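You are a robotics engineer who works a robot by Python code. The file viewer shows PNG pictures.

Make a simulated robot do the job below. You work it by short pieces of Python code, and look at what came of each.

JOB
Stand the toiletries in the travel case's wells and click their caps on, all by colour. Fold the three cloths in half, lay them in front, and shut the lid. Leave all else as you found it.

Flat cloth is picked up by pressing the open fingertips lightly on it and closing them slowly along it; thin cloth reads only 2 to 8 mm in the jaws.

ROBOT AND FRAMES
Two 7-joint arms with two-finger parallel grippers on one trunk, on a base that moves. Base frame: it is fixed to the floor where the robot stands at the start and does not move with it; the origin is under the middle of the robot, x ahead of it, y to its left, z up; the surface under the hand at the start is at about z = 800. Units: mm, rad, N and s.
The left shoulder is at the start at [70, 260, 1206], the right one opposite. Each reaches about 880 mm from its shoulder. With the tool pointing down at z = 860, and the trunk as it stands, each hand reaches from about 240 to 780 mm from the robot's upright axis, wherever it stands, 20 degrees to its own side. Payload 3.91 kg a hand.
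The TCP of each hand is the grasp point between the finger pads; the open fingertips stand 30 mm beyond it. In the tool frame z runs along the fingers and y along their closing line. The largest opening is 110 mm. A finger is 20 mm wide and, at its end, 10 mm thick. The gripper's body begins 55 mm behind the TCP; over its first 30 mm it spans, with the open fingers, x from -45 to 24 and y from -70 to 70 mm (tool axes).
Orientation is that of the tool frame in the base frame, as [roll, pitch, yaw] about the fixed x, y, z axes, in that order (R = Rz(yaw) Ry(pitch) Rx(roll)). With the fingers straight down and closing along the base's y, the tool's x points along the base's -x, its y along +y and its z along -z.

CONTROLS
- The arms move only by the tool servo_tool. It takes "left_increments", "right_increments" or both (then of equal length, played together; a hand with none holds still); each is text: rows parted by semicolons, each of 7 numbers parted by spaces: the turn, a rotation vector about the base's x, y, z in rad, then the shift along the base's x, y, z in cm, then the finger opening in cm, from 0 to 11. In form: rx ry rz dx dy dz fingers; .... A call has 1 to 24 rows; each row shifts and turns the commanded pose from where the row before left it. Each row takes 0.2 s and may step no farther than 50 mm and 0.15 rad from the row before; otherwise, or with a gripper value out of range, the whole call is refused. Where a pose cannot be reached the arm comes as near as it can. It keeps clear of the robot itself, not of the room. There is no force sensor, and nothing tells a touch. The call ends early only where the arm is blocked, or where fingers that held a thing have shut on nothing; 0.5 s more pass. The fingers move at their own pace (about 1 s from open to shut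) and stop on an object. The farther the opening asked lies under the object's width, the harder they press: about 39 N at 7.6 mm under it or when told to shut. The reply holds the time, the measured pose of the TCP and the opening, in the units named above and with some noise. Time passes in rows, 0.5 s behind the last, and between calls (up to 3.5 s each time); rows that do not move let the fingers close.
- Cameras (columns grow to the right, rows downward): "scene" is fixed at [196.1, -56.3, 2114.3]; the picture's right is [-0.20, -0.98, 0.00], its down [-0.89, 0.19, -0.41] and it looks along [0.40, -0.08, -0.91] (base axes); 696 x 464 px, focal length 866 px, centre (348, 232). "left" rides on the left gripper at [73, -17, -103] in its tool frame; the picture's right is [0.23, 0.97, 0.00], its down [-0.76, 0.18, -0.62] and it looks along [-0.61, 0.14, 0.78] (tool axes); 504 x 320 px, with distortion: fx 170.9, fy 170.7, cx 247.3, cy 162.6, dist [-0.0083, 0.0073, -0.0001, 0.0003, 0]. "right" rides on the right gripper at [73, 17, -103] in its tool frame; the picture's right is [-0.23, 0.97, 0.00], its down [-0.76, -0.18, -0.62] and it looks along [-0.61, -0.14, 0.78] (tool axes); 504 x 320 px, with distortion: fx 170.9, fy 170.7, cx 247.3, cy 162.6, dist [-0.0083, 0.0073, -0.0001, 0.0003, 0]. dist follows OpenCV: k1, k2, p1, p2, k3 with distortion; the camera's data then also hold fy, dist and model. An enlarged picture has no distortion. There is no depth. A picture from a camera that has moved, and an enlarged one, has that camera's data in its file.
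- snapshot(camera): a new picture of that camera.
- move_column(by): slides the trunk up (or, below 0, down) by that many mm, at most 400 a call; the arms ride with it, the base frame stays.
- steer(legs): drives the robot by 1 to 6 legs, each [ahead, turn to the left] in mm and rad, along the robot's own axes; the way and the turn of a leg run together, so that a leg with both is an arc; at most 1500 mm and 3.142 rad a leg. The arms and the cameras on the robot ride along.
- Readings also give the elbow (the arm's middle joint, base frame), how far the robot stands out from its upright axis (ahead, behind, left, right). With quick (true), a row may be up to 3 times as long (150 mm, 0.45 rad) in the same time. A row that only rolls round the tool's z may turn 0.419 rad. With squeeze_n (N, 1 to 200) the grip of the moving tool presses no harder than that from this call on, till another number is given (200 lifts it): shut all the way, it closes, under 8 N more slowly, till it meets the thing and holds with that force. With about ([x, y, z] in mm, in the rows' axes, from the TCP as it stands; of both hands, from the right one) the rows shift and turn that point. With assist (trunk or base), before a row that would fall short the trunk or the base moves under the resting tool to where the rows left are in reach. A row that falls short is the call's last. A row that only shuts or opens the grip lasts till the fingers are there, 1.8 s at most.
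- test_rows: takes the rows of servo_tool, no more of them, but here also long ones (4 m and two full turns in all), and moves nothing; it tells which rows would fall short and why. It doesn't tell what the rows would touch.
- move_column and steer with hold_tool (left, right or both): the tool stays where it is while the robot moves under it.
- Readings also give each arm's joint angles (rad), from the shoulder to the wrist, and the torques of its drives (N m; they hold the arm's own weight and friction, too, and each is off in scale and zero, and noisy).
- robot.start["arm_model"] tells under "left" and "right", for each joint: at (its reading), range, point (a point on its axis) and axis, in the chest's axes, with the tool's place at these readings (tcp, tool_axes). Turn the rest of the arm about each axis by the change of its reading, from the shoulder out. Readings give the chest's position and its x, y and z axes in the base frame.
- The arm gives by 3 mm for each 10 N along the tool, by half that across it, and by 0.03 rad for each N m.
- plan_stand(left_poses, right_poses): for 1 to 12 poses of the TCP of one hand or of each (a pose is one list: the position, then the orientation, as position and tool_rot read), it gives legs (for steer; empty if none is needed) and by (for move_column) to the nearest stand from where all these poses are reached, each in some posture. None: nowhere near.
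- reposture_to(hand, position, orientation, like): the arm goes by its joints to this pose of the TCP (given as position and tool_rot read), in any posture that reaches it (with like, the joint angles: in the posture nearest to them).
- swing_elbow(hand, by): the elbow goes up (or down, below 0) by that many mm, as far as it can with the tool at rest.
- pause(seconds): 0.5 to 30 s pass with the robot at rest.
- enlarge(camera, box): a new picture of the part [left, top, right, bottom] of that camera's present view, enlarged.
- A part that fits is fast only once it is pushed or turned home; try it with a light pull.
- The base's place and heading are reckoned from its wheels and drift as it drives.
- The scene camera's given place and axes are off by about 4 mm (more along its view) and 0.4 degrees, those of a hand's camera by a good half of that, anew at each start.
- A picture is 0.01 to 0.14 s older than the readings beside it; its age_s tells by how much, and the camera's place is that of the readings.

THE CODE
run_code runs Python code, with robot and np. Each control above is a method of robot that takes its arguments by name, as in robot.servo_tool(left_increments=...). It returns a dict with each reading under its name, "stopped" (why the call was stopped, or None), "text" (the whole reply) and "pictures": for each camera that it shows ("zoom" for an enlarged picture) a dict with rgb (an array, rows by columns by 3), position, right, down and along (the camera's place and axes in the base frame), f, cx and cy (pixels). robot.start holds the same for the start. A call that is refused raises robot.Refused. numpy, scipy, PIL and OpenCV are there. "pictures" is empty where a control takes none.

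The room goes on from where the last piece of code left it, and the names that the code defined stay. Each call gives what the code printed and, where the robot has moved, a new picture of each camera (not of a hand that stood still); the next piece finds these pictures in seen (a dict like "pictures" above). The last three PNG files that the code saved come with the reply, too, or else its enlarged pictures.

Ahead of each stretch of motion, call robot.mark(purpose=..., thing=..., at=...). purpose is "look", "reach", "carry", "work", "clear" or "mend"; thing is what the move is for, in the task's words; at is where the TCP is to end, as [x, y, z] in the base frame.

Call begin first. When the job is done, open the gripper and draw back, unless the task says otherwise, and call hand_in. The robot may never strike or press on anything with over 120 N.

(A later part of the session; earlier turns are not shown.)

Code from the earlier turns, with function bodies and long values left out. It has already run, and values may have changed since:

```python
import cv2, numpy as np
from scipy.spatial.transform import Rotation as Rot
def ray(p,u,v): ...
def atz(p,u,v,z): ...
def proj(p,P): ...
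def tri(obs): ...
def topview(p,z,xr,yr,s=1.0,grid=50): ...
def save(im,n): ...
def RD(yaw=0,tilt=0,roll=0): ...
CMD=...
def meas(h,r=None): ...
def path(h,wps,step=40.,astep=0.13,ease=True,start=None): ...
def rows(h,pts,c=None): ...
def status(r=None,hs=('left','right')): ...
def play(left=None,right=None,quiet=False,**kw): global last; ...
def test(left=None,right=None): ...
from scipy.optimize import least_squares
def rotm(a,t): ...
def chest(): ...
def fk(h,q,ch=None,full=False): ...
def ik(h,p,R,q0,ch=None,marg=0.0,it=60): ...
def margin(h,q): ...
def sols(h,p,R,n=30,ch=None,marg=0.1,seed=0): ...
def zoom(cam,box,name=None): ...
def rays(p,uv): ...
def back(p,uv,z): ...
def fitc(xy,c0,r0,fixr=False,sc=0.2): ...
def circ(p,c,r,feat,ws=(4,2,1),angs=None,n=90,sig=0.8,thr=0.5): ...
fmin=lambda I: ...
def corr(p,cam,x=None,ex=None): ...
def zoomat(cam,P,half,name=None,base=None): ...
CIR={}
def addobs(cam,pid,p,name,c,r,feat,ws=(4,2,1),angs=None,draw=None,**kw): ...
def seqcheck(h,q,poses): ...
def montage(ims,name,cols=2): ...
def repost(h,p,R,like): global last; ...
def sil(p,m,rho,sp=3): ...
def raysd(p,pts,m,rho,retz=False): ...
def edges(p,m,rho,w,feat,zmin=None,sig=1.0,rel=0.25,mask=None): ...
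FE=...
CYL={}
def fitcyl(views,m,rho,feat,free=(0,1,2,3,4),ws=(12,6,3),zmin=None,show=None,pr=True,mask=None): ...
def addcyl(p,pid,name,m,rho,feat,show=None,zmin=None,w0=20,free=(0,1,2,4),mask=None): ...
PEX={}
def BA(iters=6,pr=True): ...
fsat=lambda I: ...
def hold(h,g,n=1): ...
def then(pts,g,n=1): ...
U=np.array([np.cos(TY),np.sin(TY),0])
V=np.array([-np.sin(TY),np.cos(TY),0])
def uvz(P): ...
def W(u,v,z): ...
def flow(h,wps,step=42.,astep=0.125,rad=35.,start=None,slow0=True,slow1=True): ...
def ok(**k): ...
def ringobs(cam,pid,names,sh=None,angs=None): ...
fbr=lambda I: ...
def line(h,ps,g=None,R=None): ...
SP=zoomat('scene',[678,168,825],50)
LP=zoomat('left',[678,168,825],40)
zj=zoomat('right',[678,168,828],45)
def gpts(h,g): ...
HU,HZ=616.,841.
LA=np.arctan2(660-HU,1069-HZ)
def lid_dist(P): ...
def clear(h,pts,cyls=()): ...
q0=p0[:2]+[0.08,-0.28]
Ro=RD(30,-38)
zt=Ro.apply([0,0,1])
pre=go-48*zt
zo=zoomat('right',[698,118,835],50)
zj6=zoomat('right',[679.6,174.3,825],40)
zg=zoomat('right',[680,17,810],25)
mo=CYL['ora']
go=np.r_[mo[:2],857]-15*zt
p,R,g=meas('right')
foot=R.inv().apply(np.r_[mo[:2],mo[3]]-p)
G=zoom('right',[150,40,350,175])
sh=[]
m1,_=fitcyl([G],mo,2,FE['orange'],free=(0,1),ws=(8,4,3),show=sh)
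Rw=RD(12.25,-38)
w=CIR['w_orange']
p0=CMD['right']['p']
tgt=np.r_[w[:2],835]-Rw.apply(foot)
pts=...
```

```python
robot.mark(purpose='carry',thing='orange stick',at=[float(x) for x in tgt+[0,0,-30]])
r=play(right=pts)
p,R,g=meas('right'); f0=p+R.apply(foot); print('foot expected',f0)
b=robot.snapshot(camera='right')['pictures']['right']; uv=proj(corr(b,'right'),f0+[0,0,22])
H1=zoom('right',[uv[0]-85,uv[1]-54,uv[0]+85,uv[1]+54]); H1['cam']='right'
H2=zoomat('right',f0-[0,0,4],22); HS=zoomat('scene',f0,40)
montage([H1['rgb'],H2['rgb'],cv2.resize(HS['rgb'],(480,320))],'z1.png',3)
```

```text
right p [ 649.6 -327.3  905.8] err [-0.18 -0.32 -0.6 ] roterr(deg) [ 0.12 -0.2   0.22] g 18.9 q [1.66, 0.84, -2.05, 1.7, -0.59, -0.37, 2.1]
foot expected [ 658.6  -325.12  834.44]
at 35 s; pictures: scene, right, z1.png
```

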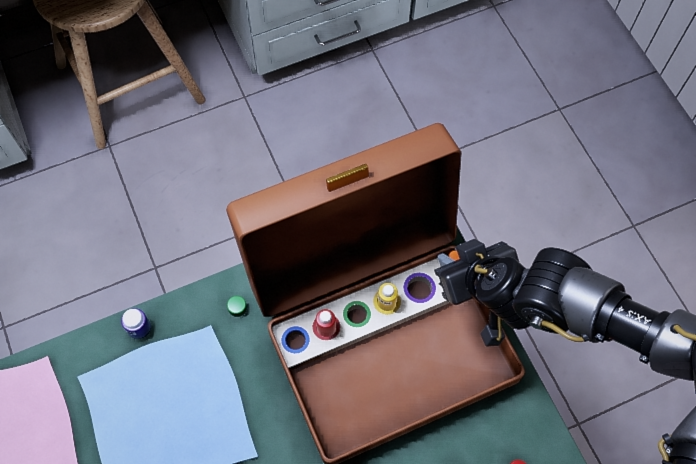

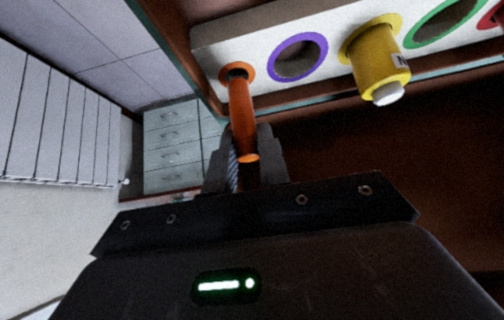

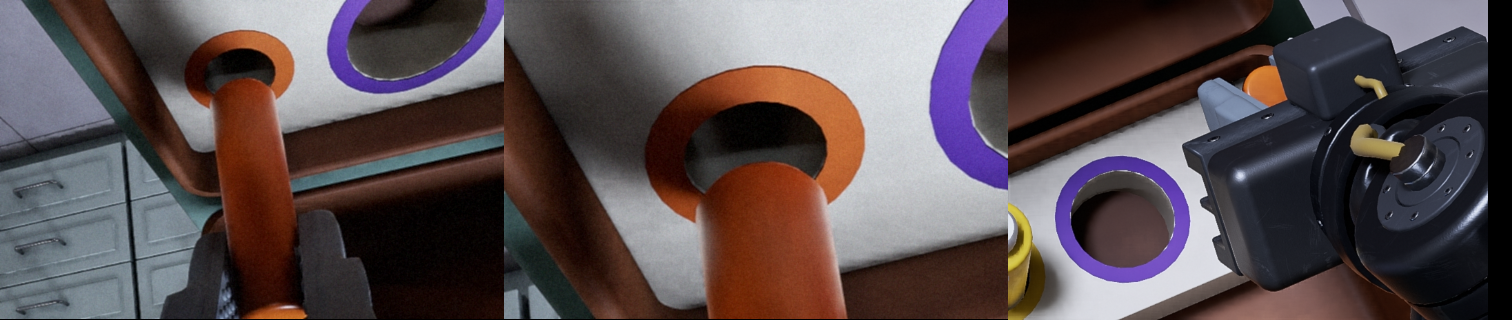

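```python
def tocyl(p,a):
    """picture p seen from the frame of a cylinder with foot a[:3] and lean a[3:5] (deg about x, y)"""
    Q=Rot.from_rotvec(np.radians([a[3],a[4],0])).inv(); q=dict(p); q['position']=Q.apply(np.array(p['position'])-a[:3])
    for k in ('right','down','along'): q[k]=Q.apply(p[k])
    return q
def fitpose(views,a0,r,hgt,rho=2,sig=(3,3,3,3,3),ws=(10,5,3),show=None):
    """views: (pic,feat,mask)"""
    a=np.array(a0,float); m=[0,0,r,0,hgt]; vs=[corr(v[0],v[0]['cam']) for v in views]
    for w in ws:
        E=[edges(tocyl(p,a),m,rho,w,v[1],mask=v[2],rel=0.2) for p,v in zip(vs,views)]
        f=lambda d: np.concatenate([raysd(tocyl(p,a+d),e,m,rho) for p,e in zip(vs,E)]+[(a+d-a0)/np.array(sig)*0.5])
        s=least_squares(f,np.zeros(5),loss='soft_l1' if w>7 else 'cauchy',f_scale=0.25,bounds=(-6,6)); a+=s.x
    print('pose',a,[(len(e),round(float(np.median(np.abs(raysd(tocyl(p,a),e,m,rho)))),2)) for p,e in zip(vs,E)])
    if show is not None:
        for p,e in zip(vs,E):
            im=p['rgb'].copy()
            for u,v in sil(tocyl(p,a),m,rho)[0]: cv2.circle(im,(int(round(u)),int(round(v))),0,(255,0,255),-1)
            for u,v in e: cv2.circle(im,(int(round(u)),int(round(v))),0,(0,255,255),-1)
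            show.append(im)
    return a
H3=zoom('right',[160,60,330,168]); H3['cam']='right'; H4=zoom('right',[203,115,287,168]); H4['cam']='right'
sh=[]; fo=lambda I:-(I[...,0]-I[...,2])
a=fitpose([(H2,fo,lambda q:(q[:,1]>228)|(np.abs(q[:,0]-255)<42)),(H4,fo,None),(HS,fo,lambda q:(q[:,1]<155)&(q[:,0]<392))],np.r_[f0,0,0],9.9,70,show=sh)
c,r_,_,_=circ(corr(H2,'right'),CIR['w_orange'][:3],17,fmin,ws=(2,1),angs=(100,280)); print('ring here',c,r_,'diff',c[:2]-a[:2])
a2=fitpose([(H2,fo,lambda q:(q[:,1]>228)|(np.abs(q[:,0]-255)<42)),(H4,fo,None)],np.r_[f0,0,0],9.9,70)
montage([sh[0],sh[1],sh[2]],'z1.png',2)
```

```text
pose [ 658.46 -325.49  835.82   -0.14   -0.34] [(86, 0.04), (121, 0.04), (26, 0.07)]
ring here [ 659.27 -324.86  826.55] 17.063339988175553 diff [0.81 0.62]
pose [ 658.39 -325.44  836.1     0.09   -1.65] [(88, 0.04), (119, 0.04)]
at 35 s; pictures: z1.png
```

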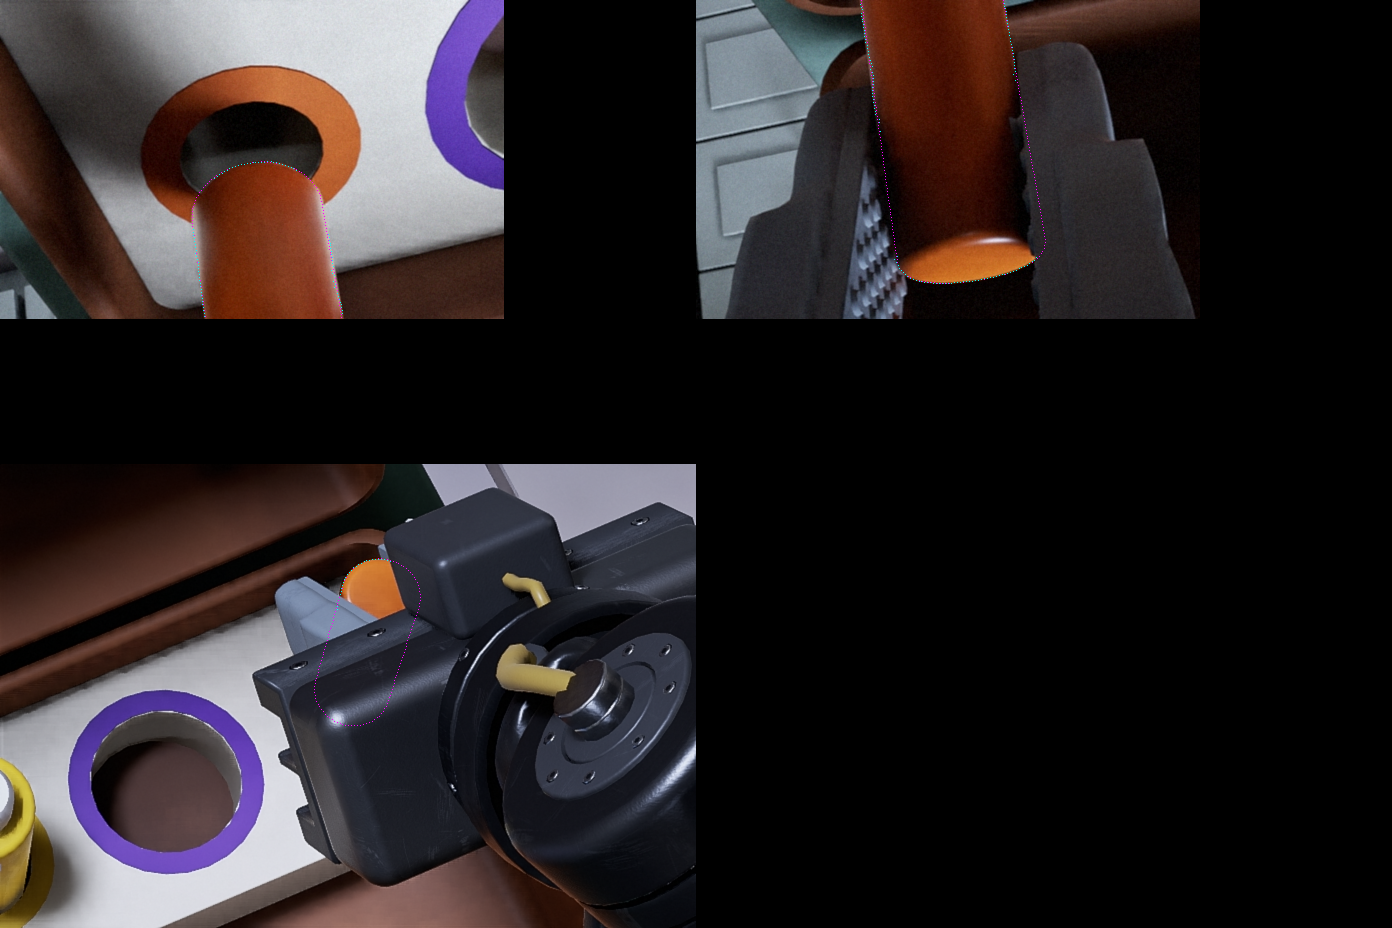

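```python
ringobs('right','R7',['orange','purple','green'],None,{'orange':(100,280)}); BA(pr=False); print(PEX['R7'],CIR['w_orange'])
def withpex(p,pid):
    q=corr(p,p['cam'],PEX[pid]); return q
a=fitpose([(withpex(H2,'R7'),fo,lambda q:(q[:,1]>228)|(np.abs(q[:,0]-255)<42)),(withpex(H4,'R7'),fo,None),(HS,fo,lambda q:(q[:,1]<155)&(q[:,0]<392))],a,9.9,70)
d=CIR['w_orange'][:2]-a[:2]; print('correction',d)
p0=CMD['right']['p']; dz=805-a[2]
if np.linalg.norm(d)<2:
    r=play(right=line('right',[p0+np.r_[d,z] for z in (-3,-8,-14,-21,-27,dz)]))
    H3=zoom('right',[160,60,330,168],'z1.png')
```

```text
right R7 w_orange [ 659.3  -324.88  826.55] 17.06 74 0.032
right R7 w_purple [ 648.05 -272.68  826.55] 26.15 90 0.059
right R7 w_green [ 624.57 -165.34  826.55] 22.28 66 0.086
[ 0.07 -0.17  0.1   0.05 -0.04 -0.02] [ 658.07 -324.98  826.8    16.97]
pose [ 658.02 -325.47  835.35   -0.13   -0.19] [(87, 0.05), (122, 0.05), (26, 0.06)]
correction [0.05 0.5 ]
right p [ 649.3 -326.8  875.3] err [-0.53 -0.32 -0.75] roterr(deg) [ 0.09 -0.08  0.22] g 18.9 q [1.6, 0.82, -2.08, 1.66, -0.51, -0.39, 2.07]
at 37 s; pictures: scene, right, z1.png
```

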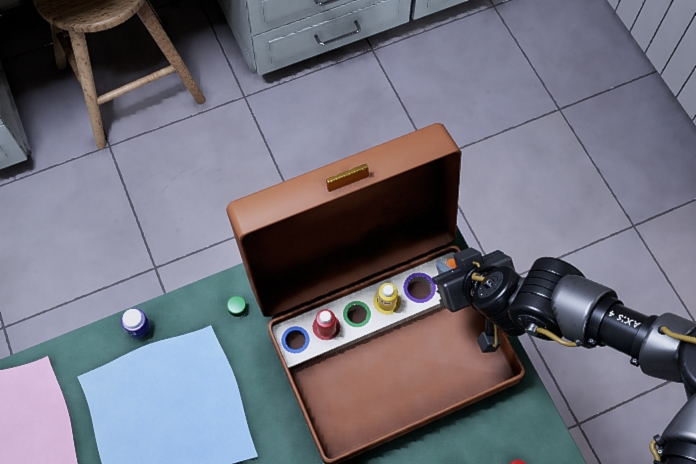

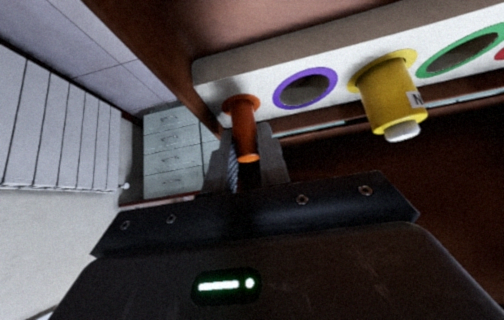

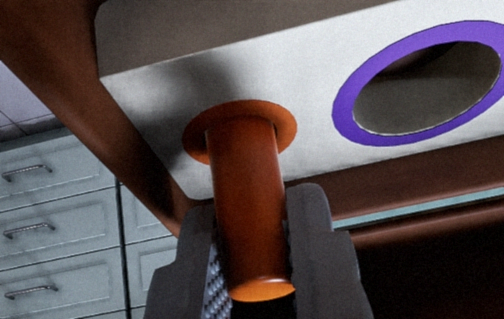

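```python
mj=CYL['jar']; Rj=RD(34,-38); zj_=Rj.apply([0,0,1]); gj=np.r_[mj[:2],837]-20*zj_; pre=gj-45*zj_
p0=CMD['right']['p']; zw=Rw.apply([0,0,1])
robot.mark(purpose='clear',thing='orange stick',at=[float(x) for x in p0-60*zw])
pts=hold('right',33,2)+flow('right',[(p0-75*zw,None,33),(W(505,-250,935),Rw,56),(W(545,-70,925),RD(28,-38),56),(pre,Rj,56)],rad=40)
cy=[(612.7,-115.3,15,883),(635,-217,15,883),(658,-325,10,875)]
clear('right',pts[4:],cy); print(len(pts))
if ok(right=pts+path('right',[(gj,None,56)],start=dict(p=pre,R=Rj,g=56))):
    r=play(right=pts[:4],quiet=True) if False else None
    robot.mark(purpose='reach',thing='purple cream jar',at=[float(x) for x in gj])
    r=play(right=pts)
    sh=[]; z=zoomat('right',np.r_[mj[:2],825],50); addcyl(z,'R8','jar',mj,2,FE['purple'],sh,w0=6); montage(sh,'z1.png',1)
```

```text
least clearance [60. 37. 40. 48.] at rows [10  5  1  0]
18
right p [645.7 152.6 888.2] err [-0.74  0.01 -0.02] roterr(deg) [-0.21  0.01  0.17] g 56.1 q [1.56, -0.24, -2.01, 1.05, -0.69, -0.26, 2.29]
right R8 jar [679.81 174.84  18.93 798.01 838.86] [(151, 0.11)]
at 41 s; pictures: scene, right, z1.png
```

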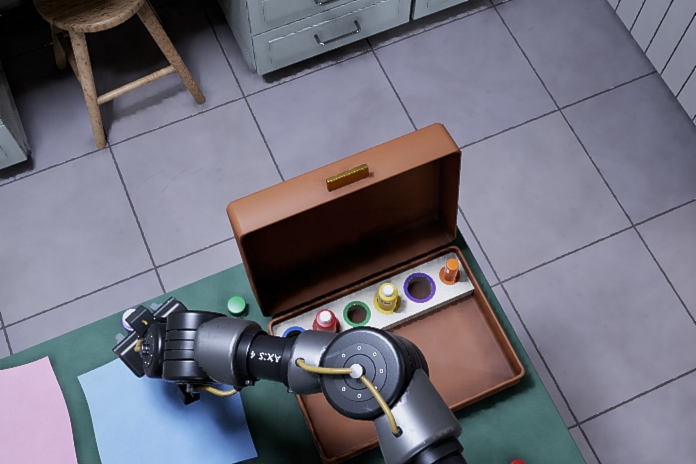

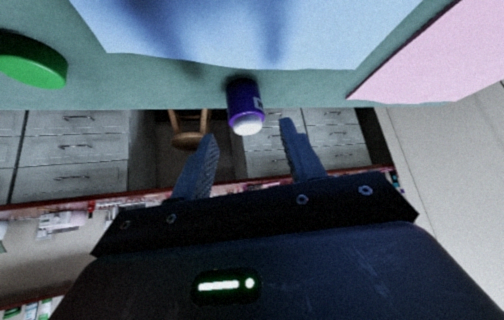

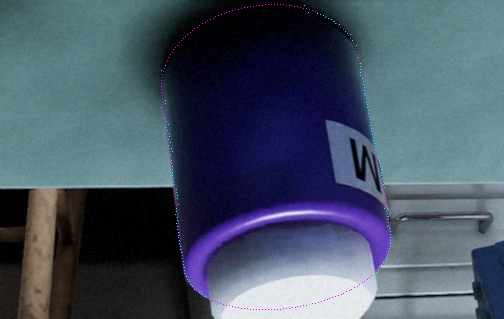

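```python
BA(pr=False); mj=CYL['jar']; print(mj); gj=np.r_[mj[:2],837]-20*zj_+[0.4,0,0]
r=play(right=then(then(path('right',[(gj,None,56)],step=28),56),0),squeeze_n=20)
p,R,g=meas('right'); foot=R.inv().apply(np.r_[mj[:2],mj[3]]-p); print('foot in tool',foot)
w=CIR['w_purple']; p0=CMD['right']['p']
tgt=np.r_[w[:2],834]-Rw.apply(foot)
pts=flow('right',[(p0+[-8,-5,62],None,0),(W(555,-60,920),RD(24,-38),0),(W(498,-215,922),Rw,0),(W(502,-400,920),Rw,0),(tgt+[0,0,20],None,0),(tgt,None,0)],rad=35)
clear('right',[(a,b,38) for a,b,_ in pts],cy); print(np.array([uvz(a+b.apply(foot)) for a,b,_ in pts]).round())
G=zoom('right',[160,60,330,168],'z1.png')
print(ok(right=pts))
```

```text
[679.59 174.84  18.97 798.07 838.88]
right p [670.  167.4 852.7] err [ 0.21 -0.55 -0.06] roterr(deg) [-0.21  0.01  0.17] g 34.5 q [1.45, -0.35, -2.06, 0.75, -0.63, -0.14, 2.17]
foot in tool [23.97  0.92 50.56]
least clearance [33. 38. 11. 13.] at rows [16  8 16 16]
[[ 698.   26.  818.]
 [ 686.   20.  854.]
 [ 654.   -1.  862.]
 [ 621.  -22.  863.]
 [ 588.  -44.  865.]
 [ 562.  -74.  866.]
 [ 547. -111.  866.]
 [ 534. -149.  867.]
 [ 520. -187.  867.]
 [ 512. -226.  867.]
 [ 511. -265.  867.]
 [ 512. -305.  866.]
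 [ 513. -344.  866.]
 [ 516. -384.  865.]
 [ 548. -402.  859.]
 [ 574. -404.  848.]
 [ 574. -404.  834.]]
True
at 44 s; pictures: scene, right, z1.png
```

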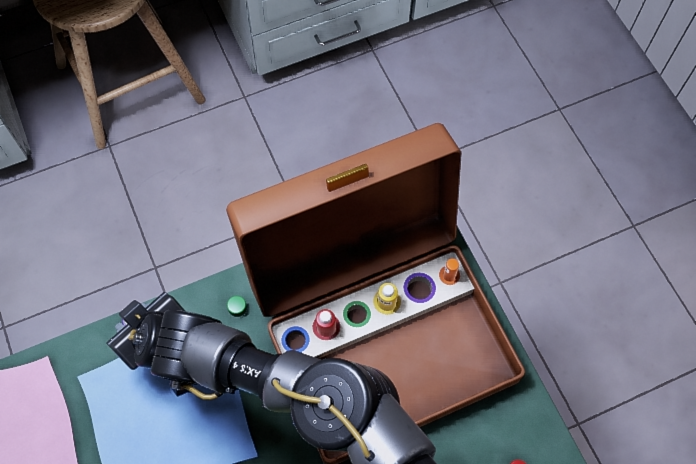

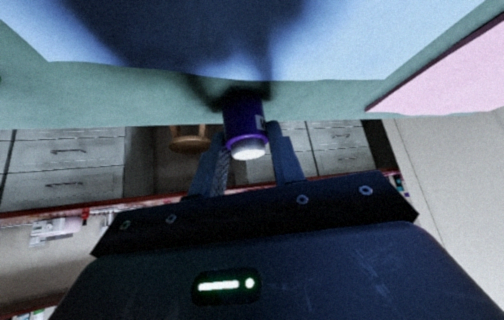

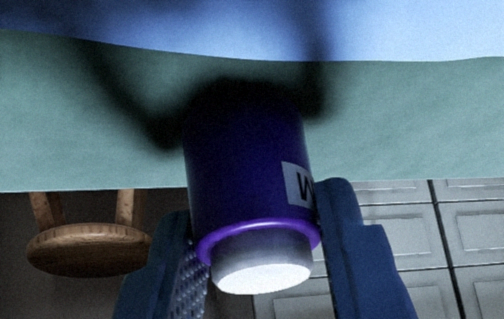

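```python
robot.mark(purpose='carry',thing='purple cream jar',at=[float(x) for x in tgt+[0,0,-29]])
r=play(right=pts)
p,R,g=meas('right'); f0=p+R.apply(foot); print('foot expected',f0)
H2=zoom('right',[178,65,318,165]); H2['cam']='right'; HS=zoomat('scene',f0+[0,0,30],40)
sh=[]; fp=lambda I:-(I[...,2]-I[...,1])
a=fitpose([(H2,fp,None)],np.r_[f0,0,0],19,40.6,show=sh,sig=(2,2,1,2,2))
c,r_,_,_=circ(corr(H2,'right'),CIR['w_purple'][:3],26,fmin,ws=(2,1),angs=(120,265)); print('ring here',c,r_,'diff',c[:2]-a[:2])
montage([H2['rgb'],sh[0],cv2.resize(HS['rgb'],(480,320))],'z1.png',3)
```

```text
right p [ 634.5 -277.3  888.3] err [-0.54 -0.64 -0.3 ] roterr(deg) [ 0.   -0.1  -0.08] g 34.5 q [1.44, 0.8, -1.74, 1.75, -0.76, -0.55, 2.1]
foot expected [ 646.37 -273.82  833.72]
pose [ 651.93 -274.35  831.7    -0.91   -3.8 ] [(107, 0.11)]
ring here [ 647.15 -272.98  826.85] 25.908120598552507 diff [-4.78  1.36]
at 48 s; pictures: scene, right, z1.png
```

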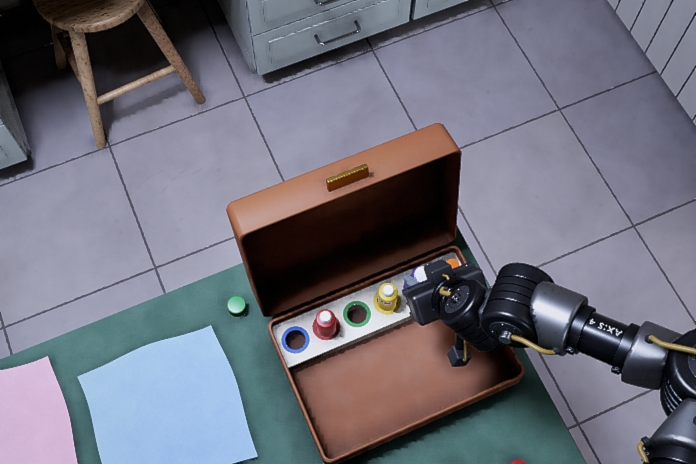

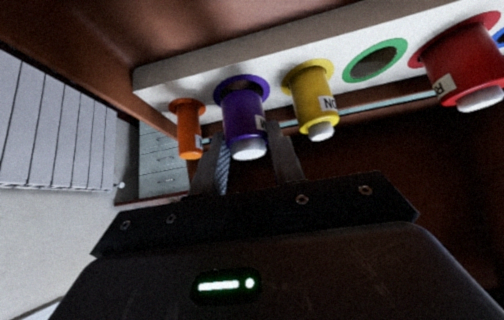

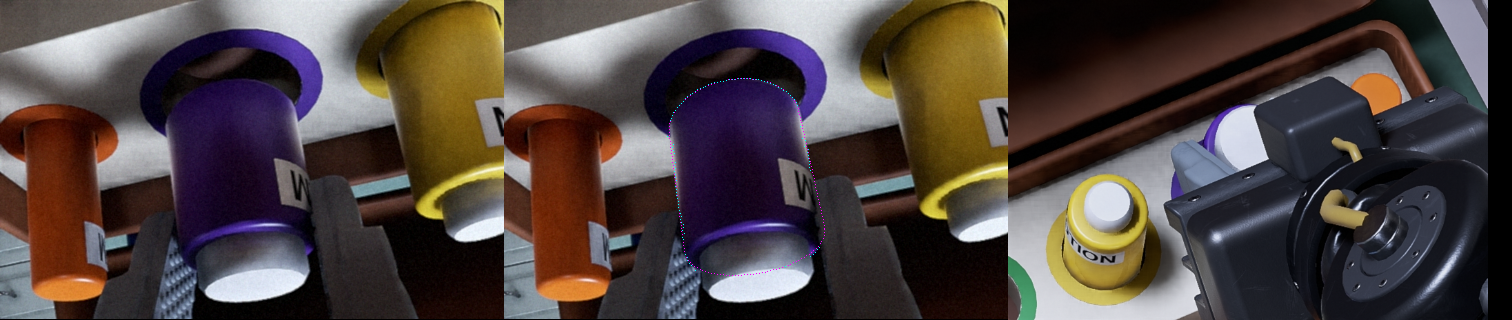

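```python
G2=zoom('right',[160,60,330,168]); G['cam']=G2['cam']='right'
def gam(im,g=0.55): return (255*(im/255.)**g).astype(np.uint8)
fw=lambda I:-I.min(2)
# neck's top disc while the jar stood on the table
E=[]
for p,zz in ((SP,848),(zj,848),(LP,848)):
    q=corr(p,p['cam']); im=p['rgb'].copy()
    c,r_,pt,sd=circ(q,[mj[0],mj[1],zz],14,fw,ws=(2.5,1.5,1),sig=0.7); print(p['cam'],c,r_,len(pt),sd)
    for u,v in pt: cv2.circle(im,(int(round(u)),int(round(v))),0,(255,0,0),-1)
    E.append(im[:460,:696])
up=lambda im:cv2.resize(gam(im)[40:320,130:400],None,fx=2.2,fy=2.2,interpolation=cv2.INTER_CUBIC)
montage([up(G['rgb']),up(G2['rgb'])],'z1.png'); montage(E[:2],'z2.png')
```

```text
scene [680.08 175.15 848.  ] 13.85151628374829 73 0.1747495732499153
right [679.67 174.09 848.  ] 13.477888434169948 84 0.10995211202318021
left [680.8  174.84 848.  ] 15.282977208710955 37 0.22011403632493837
at 48 s; pictures: z1.png, z2.png
```

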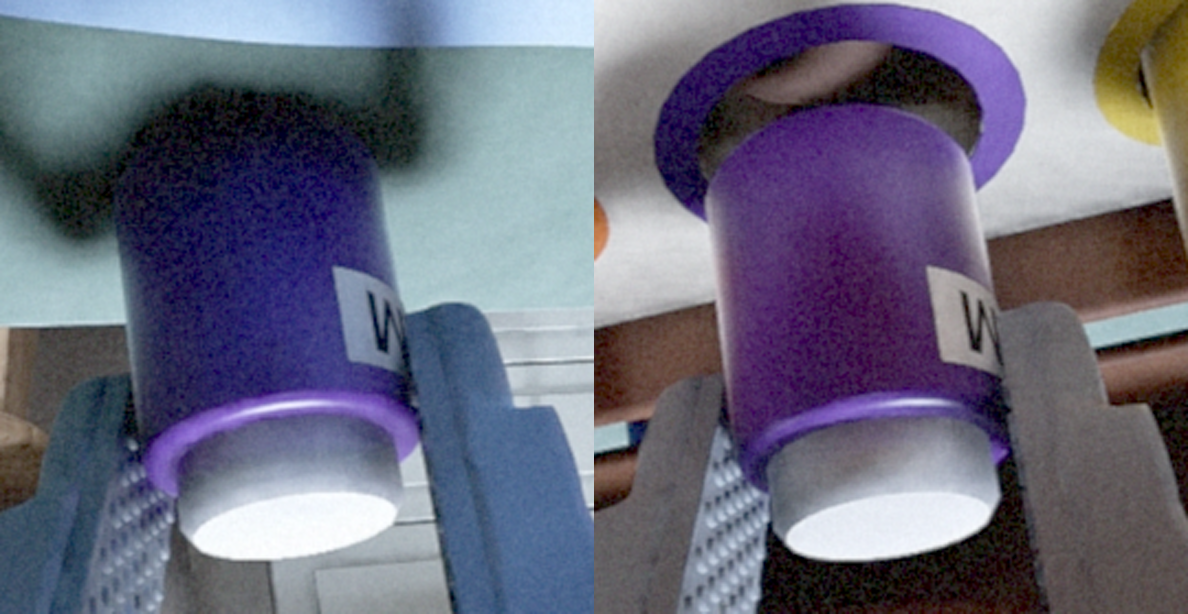

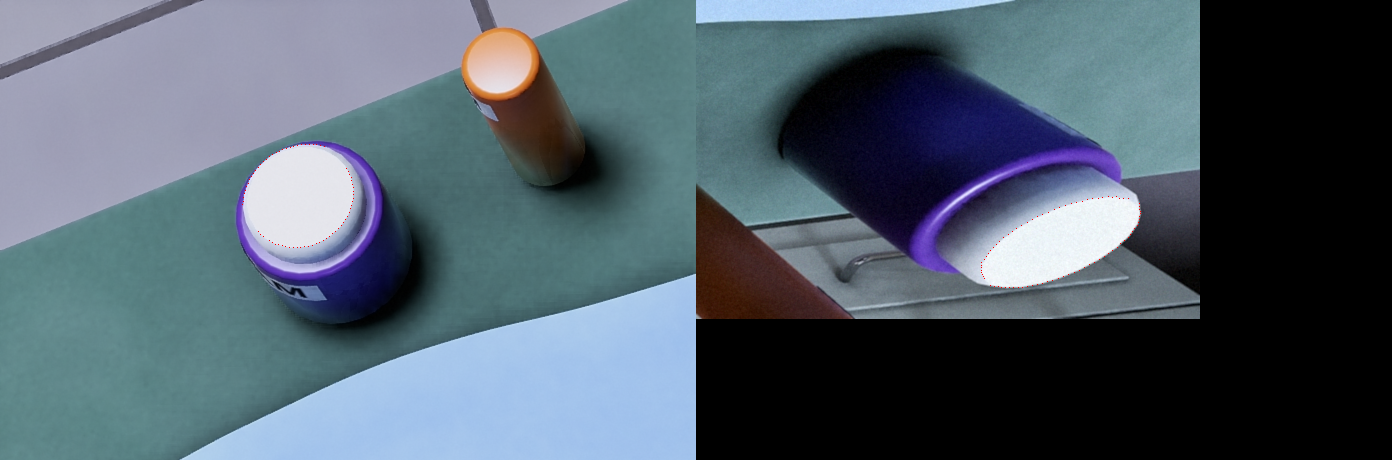

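```python
q=corr(H2,'right'); qs=corr(HS,'scene')
c1,r1,pt1,sd=circ(q,f0+[0,0,50.1],13.5,fw,ws=(3,1.5,1),sig=0.7,thr=1.0); print('disc hand',c1,r1,len(pt1),sd)
c2,r2,pt2,sd=circ(qs,f0+[0,0,50.1],13.5,fw,ws=(2,1,1),sig=0.7,angs=(10,130)); print('disc scene',c2,r2,len(pt2),sd)
m=[0,0,19,0,40.6]; a0=np.r_[f0,0,0]
ef=edges(tocyl(q,a0),m,2,10,lambda I:-I[...,2],mask=lambda t:(t[:,1]<118)&(t[:,0]>172)&(t[:,0]<292))
es=edges(tocyl(q,a0),m,2,6,lambda I:I[...,1],mask=lambda t:(t[:,1]>130)&(t[:,1]<160)&(t[:,0]>280))
def f(a,sc=1):
    out=[np.linalg.norm(back(tocyl(q,a),pt1,50.1)[:,:2],axis=1)-13.5,sc*(np.linalg.norm(back(tocyl(qs,a),pt2,50.1)[:,:2],axis=1)-13.7)*0.5,raysd(tocyl(q,a),ef,m,2),raysd(tocyl(q,a),es,m,2)]
    return np.concatenate(out+[(a-a0)/np.array([3,3,1,3,3])*0.5])
for sc in (0,1):
    a=a0+least_squares(lambda d:f(a0+d,sc),np.zeros(5),loss='cauchy',f_scale=0.25).x; print(sc,a,np.median(np.abs(f(a,sc))),'diff',c[:2]-a[:2])
im=gam(H2['rgb']).copy()
for u,v in sil(tocyl(q,a),m,2)[0]: cv2.circle(im,(int(round(u)),int(round(v))),0,(255,255,0),-1)
for u,v in np.vstack([ef,es,pt1]): cv2.circle(im,(int(round(u)),int(round(v))),0,(0,255,255),-1)
save(cv2.resize(im,None,fx=2,fy=2),'z1.png')
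```

```text
disc hand [ 645.62 -274.56  883.82] 13.331959400882457 89 0.2916314361829874
disc scene [ 647.71 -272.96  883.82] 12.140980770384031 66 0.17373833392250684
0 [ 649.26 -274.14  832.76    0.33   -0.45] 0.060955725279722595 diff [ 31.53 448.98]
1 [ 648.93 -274.24  832.88    0.37   -0.47] 0.15215022367741415 diff [ 31.87 449.08]
at 48 s; pictures: z1.png
```

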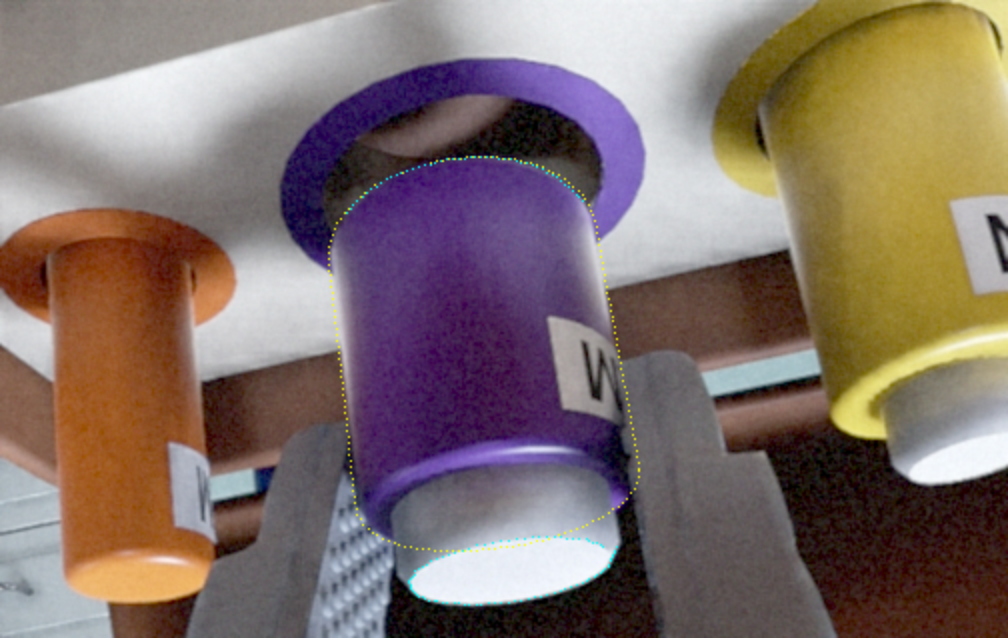

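```python
def ov(p,hyp,box,k=5):
    q=corr(p,p['cam']); l,t,r_,b=box; im=cv2.resize(p['rgb'][t:b,l:r_],None,fx=k,fy=k,interpolation=cv2.INTER_CUBIC); th=np.linspace(0,6.283,70)
    for a,col in hyp:
        qq=tocyl(q,a)
        for uv in (sil(qq,m,2)[0],proj(qq,np.c_[13.5*np.cos(th),13.5*np.sin(th),th*0+50.1])):
            for u,v in uv: cv2.circle(im,(int((u-l+.5)*k),int((v-t+.5)*k)),1,col,-1)
    return im
aA=np.array([646.6,-274.7,833.7,0,0]); aB=np.array([649.1,-274.2,832.8,0.35,-0.45])
montage([ov(HS,[(aA,(255,0,0)),(aB,(0,255,0))],(230,130,400,300),4),ov(G2,[(aA,(255,0,0)),(aB,(0,255,0))],(160,60,350,310),3)],'z1.png')
es2=edges(tocyl(qs,aB),m,2,7,lambda I:I[...,1],mask=lambda t:(t[:,1]<190)&(t[:,0]<350))
def f2(a):
    out=[np.linalg.norm(back(tocyl(q,a),pt1,50.1)[:,:2],axis=1)-13.5,raysd(tocyl(qs,a),es2,m,2),raysd(tocyl(q,a),ef,m,2)]
    return np.concatenate(out+[(a-a0)/np.array([3,3,1,3,3])*0.5])
a=aB+least_squares(lambda d:f2(aB+d),np.zeros(5),loss='cauchy',f_scale=0.25).x; print(a,len(es2),np.median(np.abs(f2(a))),CIR['w_purple'])
```

```text
[ 649.2  -274.15  832.78    0.33   -0.45] 8 0.12980053582737638 [ 646.8  -273.16  826.85   25.94]
at 48 s; pictures: z1.png
```

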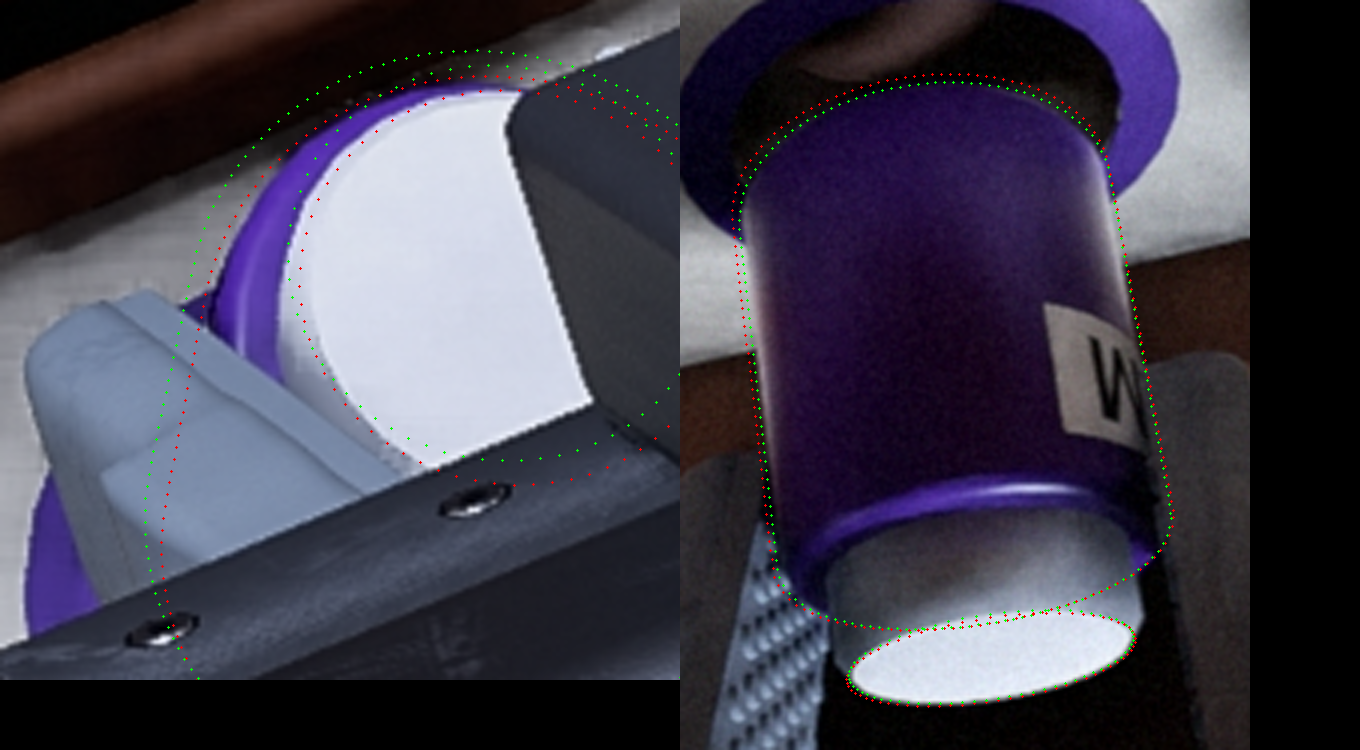

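```python
a=np.array([650,-274.3,832.5,0,-4.])
for w_ in (8,5,3):
    es2=edges(tocyl(qs,a),m,2,w_,lambda I:-(I[...,2]-I[...,1]),mask=lambda t:(t[:,1]<205)&(t[:,0]<345),rel=0.1)
    def f2(a):
        out=[np.linalg.norm(back(tocyl(q,a),pt1,50.1)[:,:2],axis=1)[::2]-13.5,raysd(tocyl(qs,a),es2,m,2)*1.5,raysd(tocyl(q,a),ef,m,2)]
        return np.concatenate(out+[(a-a0)/np.array([6,3,2,3,10])*0.3])
    a=a+least_squares(lambda d:f2(a+d),np.zeros(5),loss='soft_l1',f_scale=0.25).x; print(a,len(es2),np.median(np.abs(f2(a))),np.median(np.abs(raysd(tocyl(qs,a),es2,m,2))))
montage([ov(HS,[(a,(0,255,0))],(230,130,400,300),4),ov(G2,[(a,(0,255,0))],(160,60,350,310),3)],'z1.png')
```

```text
[ 646.9  -275.8   833.73   -0.8    -0.85] 32 0.32291122270636674 0.11508297280225166
[ 646.91 -275.8   833.73   -0.8    -0.85] 29 0.3241845919160742 0.14668533314641796
[ 646.92 -275.79  833.73   -0.8    -0.85] 29 0.32355011079592577 0.14090742518152877
at 48 s; pictures: z1.png
```

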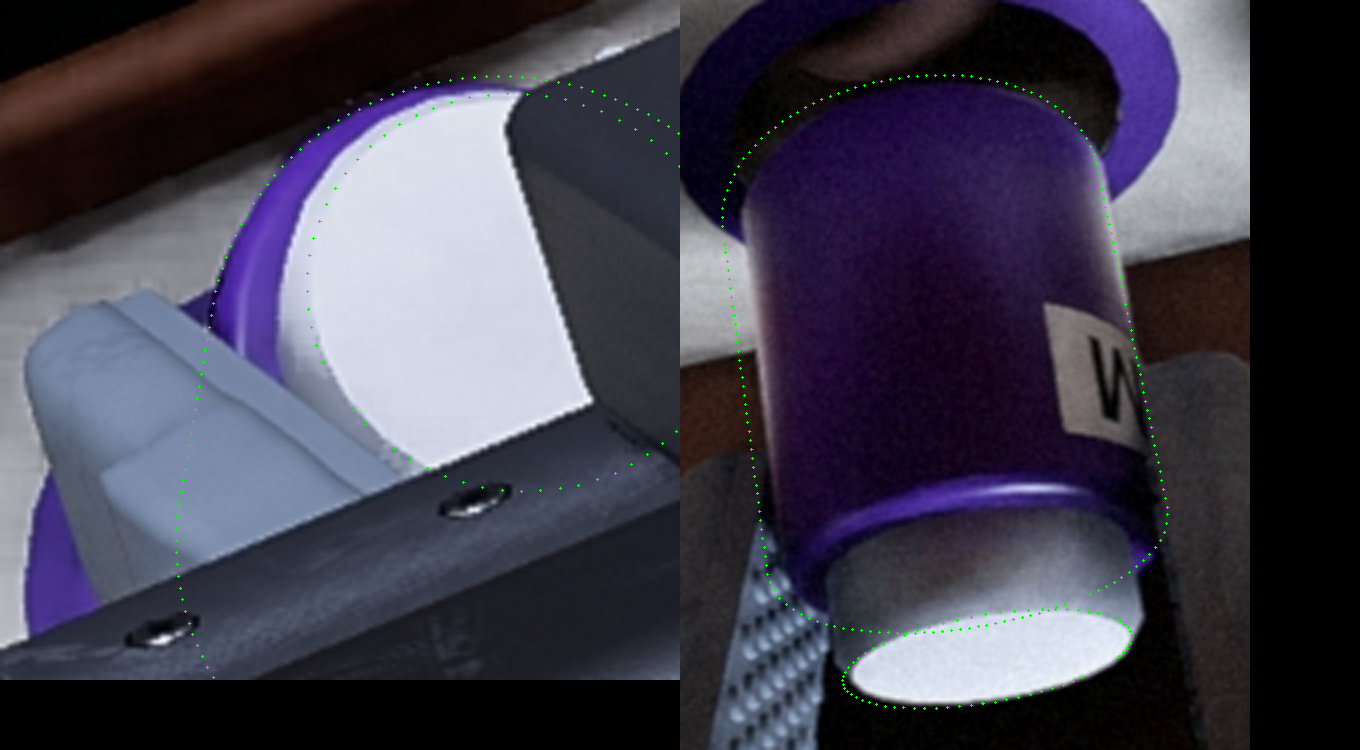

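```python
a=np.array([647.5,-274.3,833.3,0,0,18.4,50.1,13.5])
for w_ in (7,5,3):
    m=[0,0,a[5],0,40.6]
    es2=edges(tocyl(qs,a),m,2,w_,lambda I:I[...,1],mask=lambda t:(t[:,1]<200)&(t[:,1]>165)&(t[:,0]<345),rel=0.1)
    es3=edges(tocyl(qs,a),m,2,w_,lambda I:-(I[...,2]-I[...,1]),mask=lambda t:(t[:,1]<165)&(t[:,0]<345),rel=0.1); es2=np.vstack([es2,es3])
    ef=edges(tocyl(q,a),m,2,w_,lambda I:-I[...,2],mask=lambda t:(t[:,1]<104)&(t[:,0]>172)&(t[:,0]<292),rel=0.15)
    es=edges(tocyl(q,a),m,2,w_,lambda I:-I[...,2],mask=lambda t:((t[:,1]>172)&(t[:,1]<205)&(t[:,0]<200))|((t[:,1]>146)&(t[:,1]<158)&(t[:,0]>280)),rel=0.02)
    def f2(a):
        m=[0,0,a[5],0,40.6]
        out=[np.linalg.norm(back(tocyl(q,a),pt1,a[6])[:,:2],axis=1)[::2]-a[7],raysd(tocyl(qs,a),es2,m,2),raysd(tocyl(q,a),ef,m,2),raysd(tocyl(q,a),es,m,2)]
        return np.concatenate(out+[(a-np.r_[a0,18.5,50.1,13.5])/np.array([6,3,2,3,10,2,1,0.3])*0.3])
    a=a+least_squares(lambda d:f2(a+d),np.zeros(8),loss='soft_l1',f_scale=0.25).x; m=[0,0,a[5],0,40.6]; print(a,len(es2),len(es),np.median(np.abs(f2(a))),np.median(np.abs(raysd(tocyl(qs,a),es2,m,2))))
montage([ov(HS,[(a,(0,255,0))],(230,130,400,300),4),ov(G2,[(a,(0,255,0))],(160,60,350,310),3)],'z1.png')
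```

```text
[ 647.1  -274.45  833.94    0.25   -0.69   18.37   49.61   13.12] 29 15 0.06680069923895737 0.08485244091606647
[ 647.1  -274.44  833.93    0.26   -0.69   18.36   49.62   13.13] 28 15 0.06630686631834182 0.06814963041093558
[ 647.09 -274.44  833.94    0.25   -0.69   18.36   49.62   13.12] 27 15 0.06492656600606694 0.06842983396895486
at 48 s; pictures: z1.png
```

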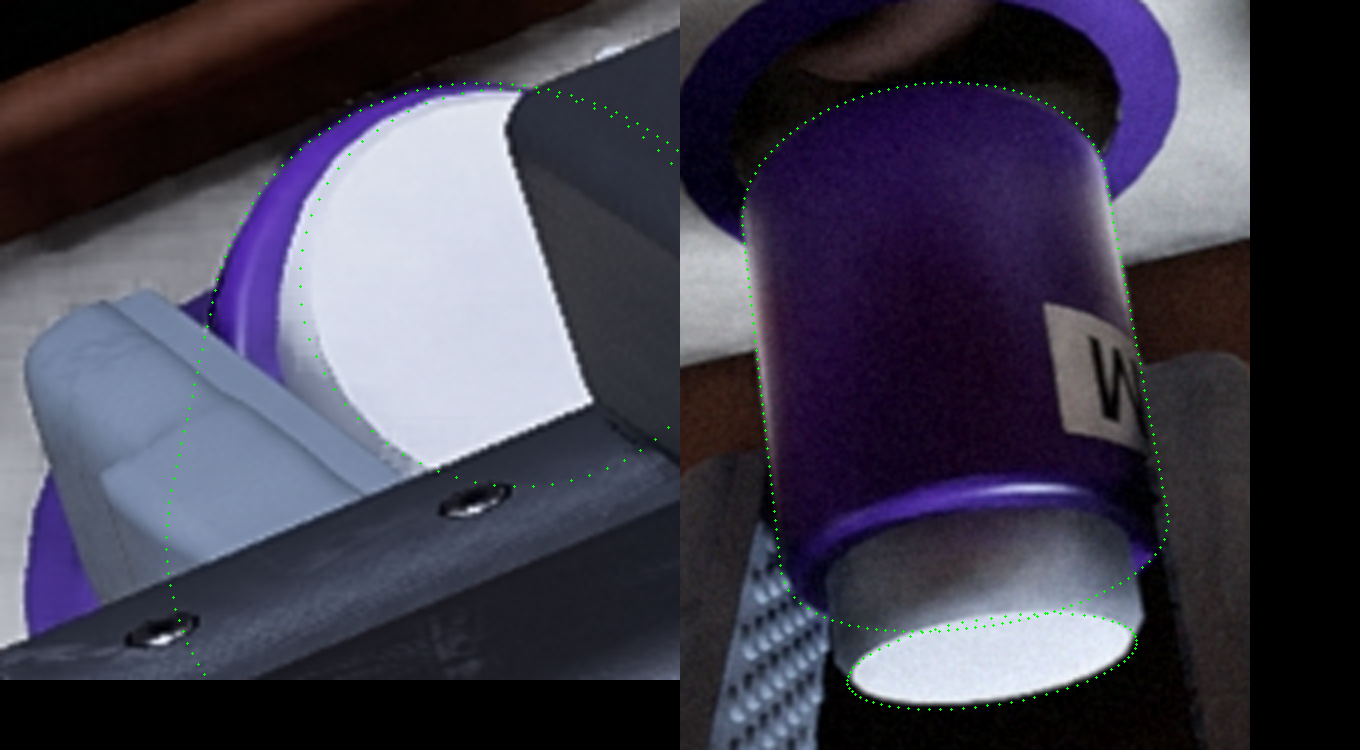

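```python
p0=CMD['right']['p']; d=np.array([-0.1,1.35])
r=play(right=line('right',[p0+np.r_[d,z] for z in (-2,-6,-12,-19,-25,-28.3)]))
G3=zoom('right',[160,60,330,168]); montage([gam(G2['rgb']),gam(G3['rgb'])],'z1.png')
```

```text
right p [ 635.  -276.1  860.2] err [ 0.06 -0.79 -0.1 ] roterr(deg) [ 0.   -0.1  -0.08] g 34.5 q [1.4, 0.78, -1.78, 1.72, -0.67, -0.56, 2.06]
at 50 s; pictures: scene, right, z1.png
```

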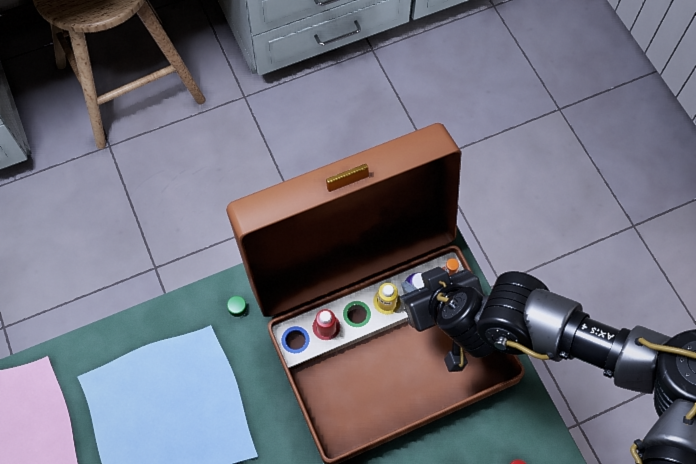

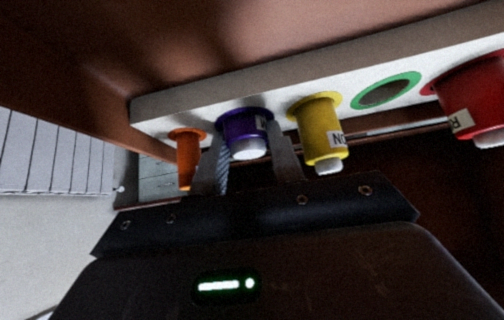

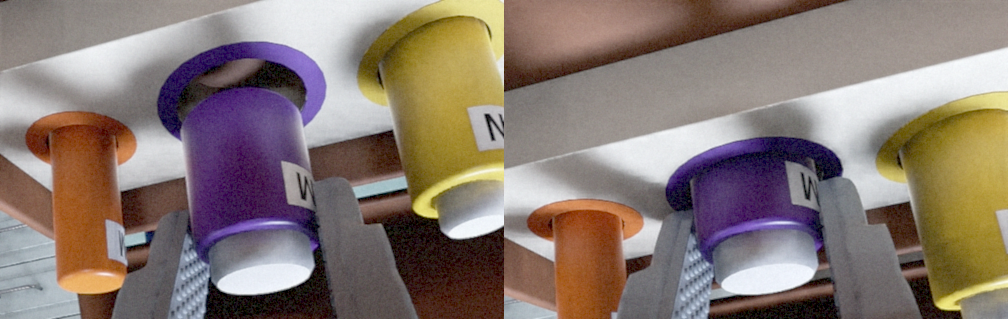

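```python
p0=CMD['right']['p']; m=CYL['pcap']
robot.mark(purpose='clear',thing='purple cream jar',at=[float(x) for x in p0-70*zw])
pts=hold('right',43,2)+line('right',[p0-14*zw,p0-48*zw],43)
st=dict(p=pts[-1][0],R=Rw,g=43)
pts2=flow('right',[(p0-85*zw,None,43),(np.r_[m[:2],905]+[40,0,0],RD(28,-5),58),(np.r_[m[:2],872],RD(30),58)],rad=35,start=st,slow0=False)
clear('right',pts2,cy); print(len(pts+pts2))
if ok(right=pts+pts2):
    robot.mark(purpose='reach',thing='purple cap',at=[float(m[0]),float(m[1]),832])
    r=play(right=pts+pts2)
    sh=[]; z=zoomat('right',np.r_[m[:2],810],30); addcyl(z,'R9','pcap',m,2,FE['purple'],sh,w0=8,free=(0,1,2))
    z=zoomat('right',np.r_[CYL['rcap'][:2],810],28); addcyl(z,'R9','rcap',CYL['rcap'],2,FE['red'],sh,w0=8,free=(0,1,2))
    SN=zoomat('scene',[641,-245,860],60); montage(sh+[SN['rgb']],'z1.png',2)
```

```text
least clearance [ 94. 114.  37.  46.] at rows [0 0 0 0]
13
right p [ 344.5 -264.5  871.6] err [-0.37 -0.87 -0.4 ] roterr(deg) [-0.08  0.09 -0.17] g 58.5 q [1.66, 0.69, -2.06, 2.43, -1.23, -0.27, 2.73]
right R9 pcap [ 344.85 -263.52   18.94  798.07  817.2 ] [(197, 0.06)]
right R9 rcap [ 344.37 -350.4    15.03  798.07  817.02] [(214, 0.05)]
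at 53 s; pictures: scene, right, z1.png
```

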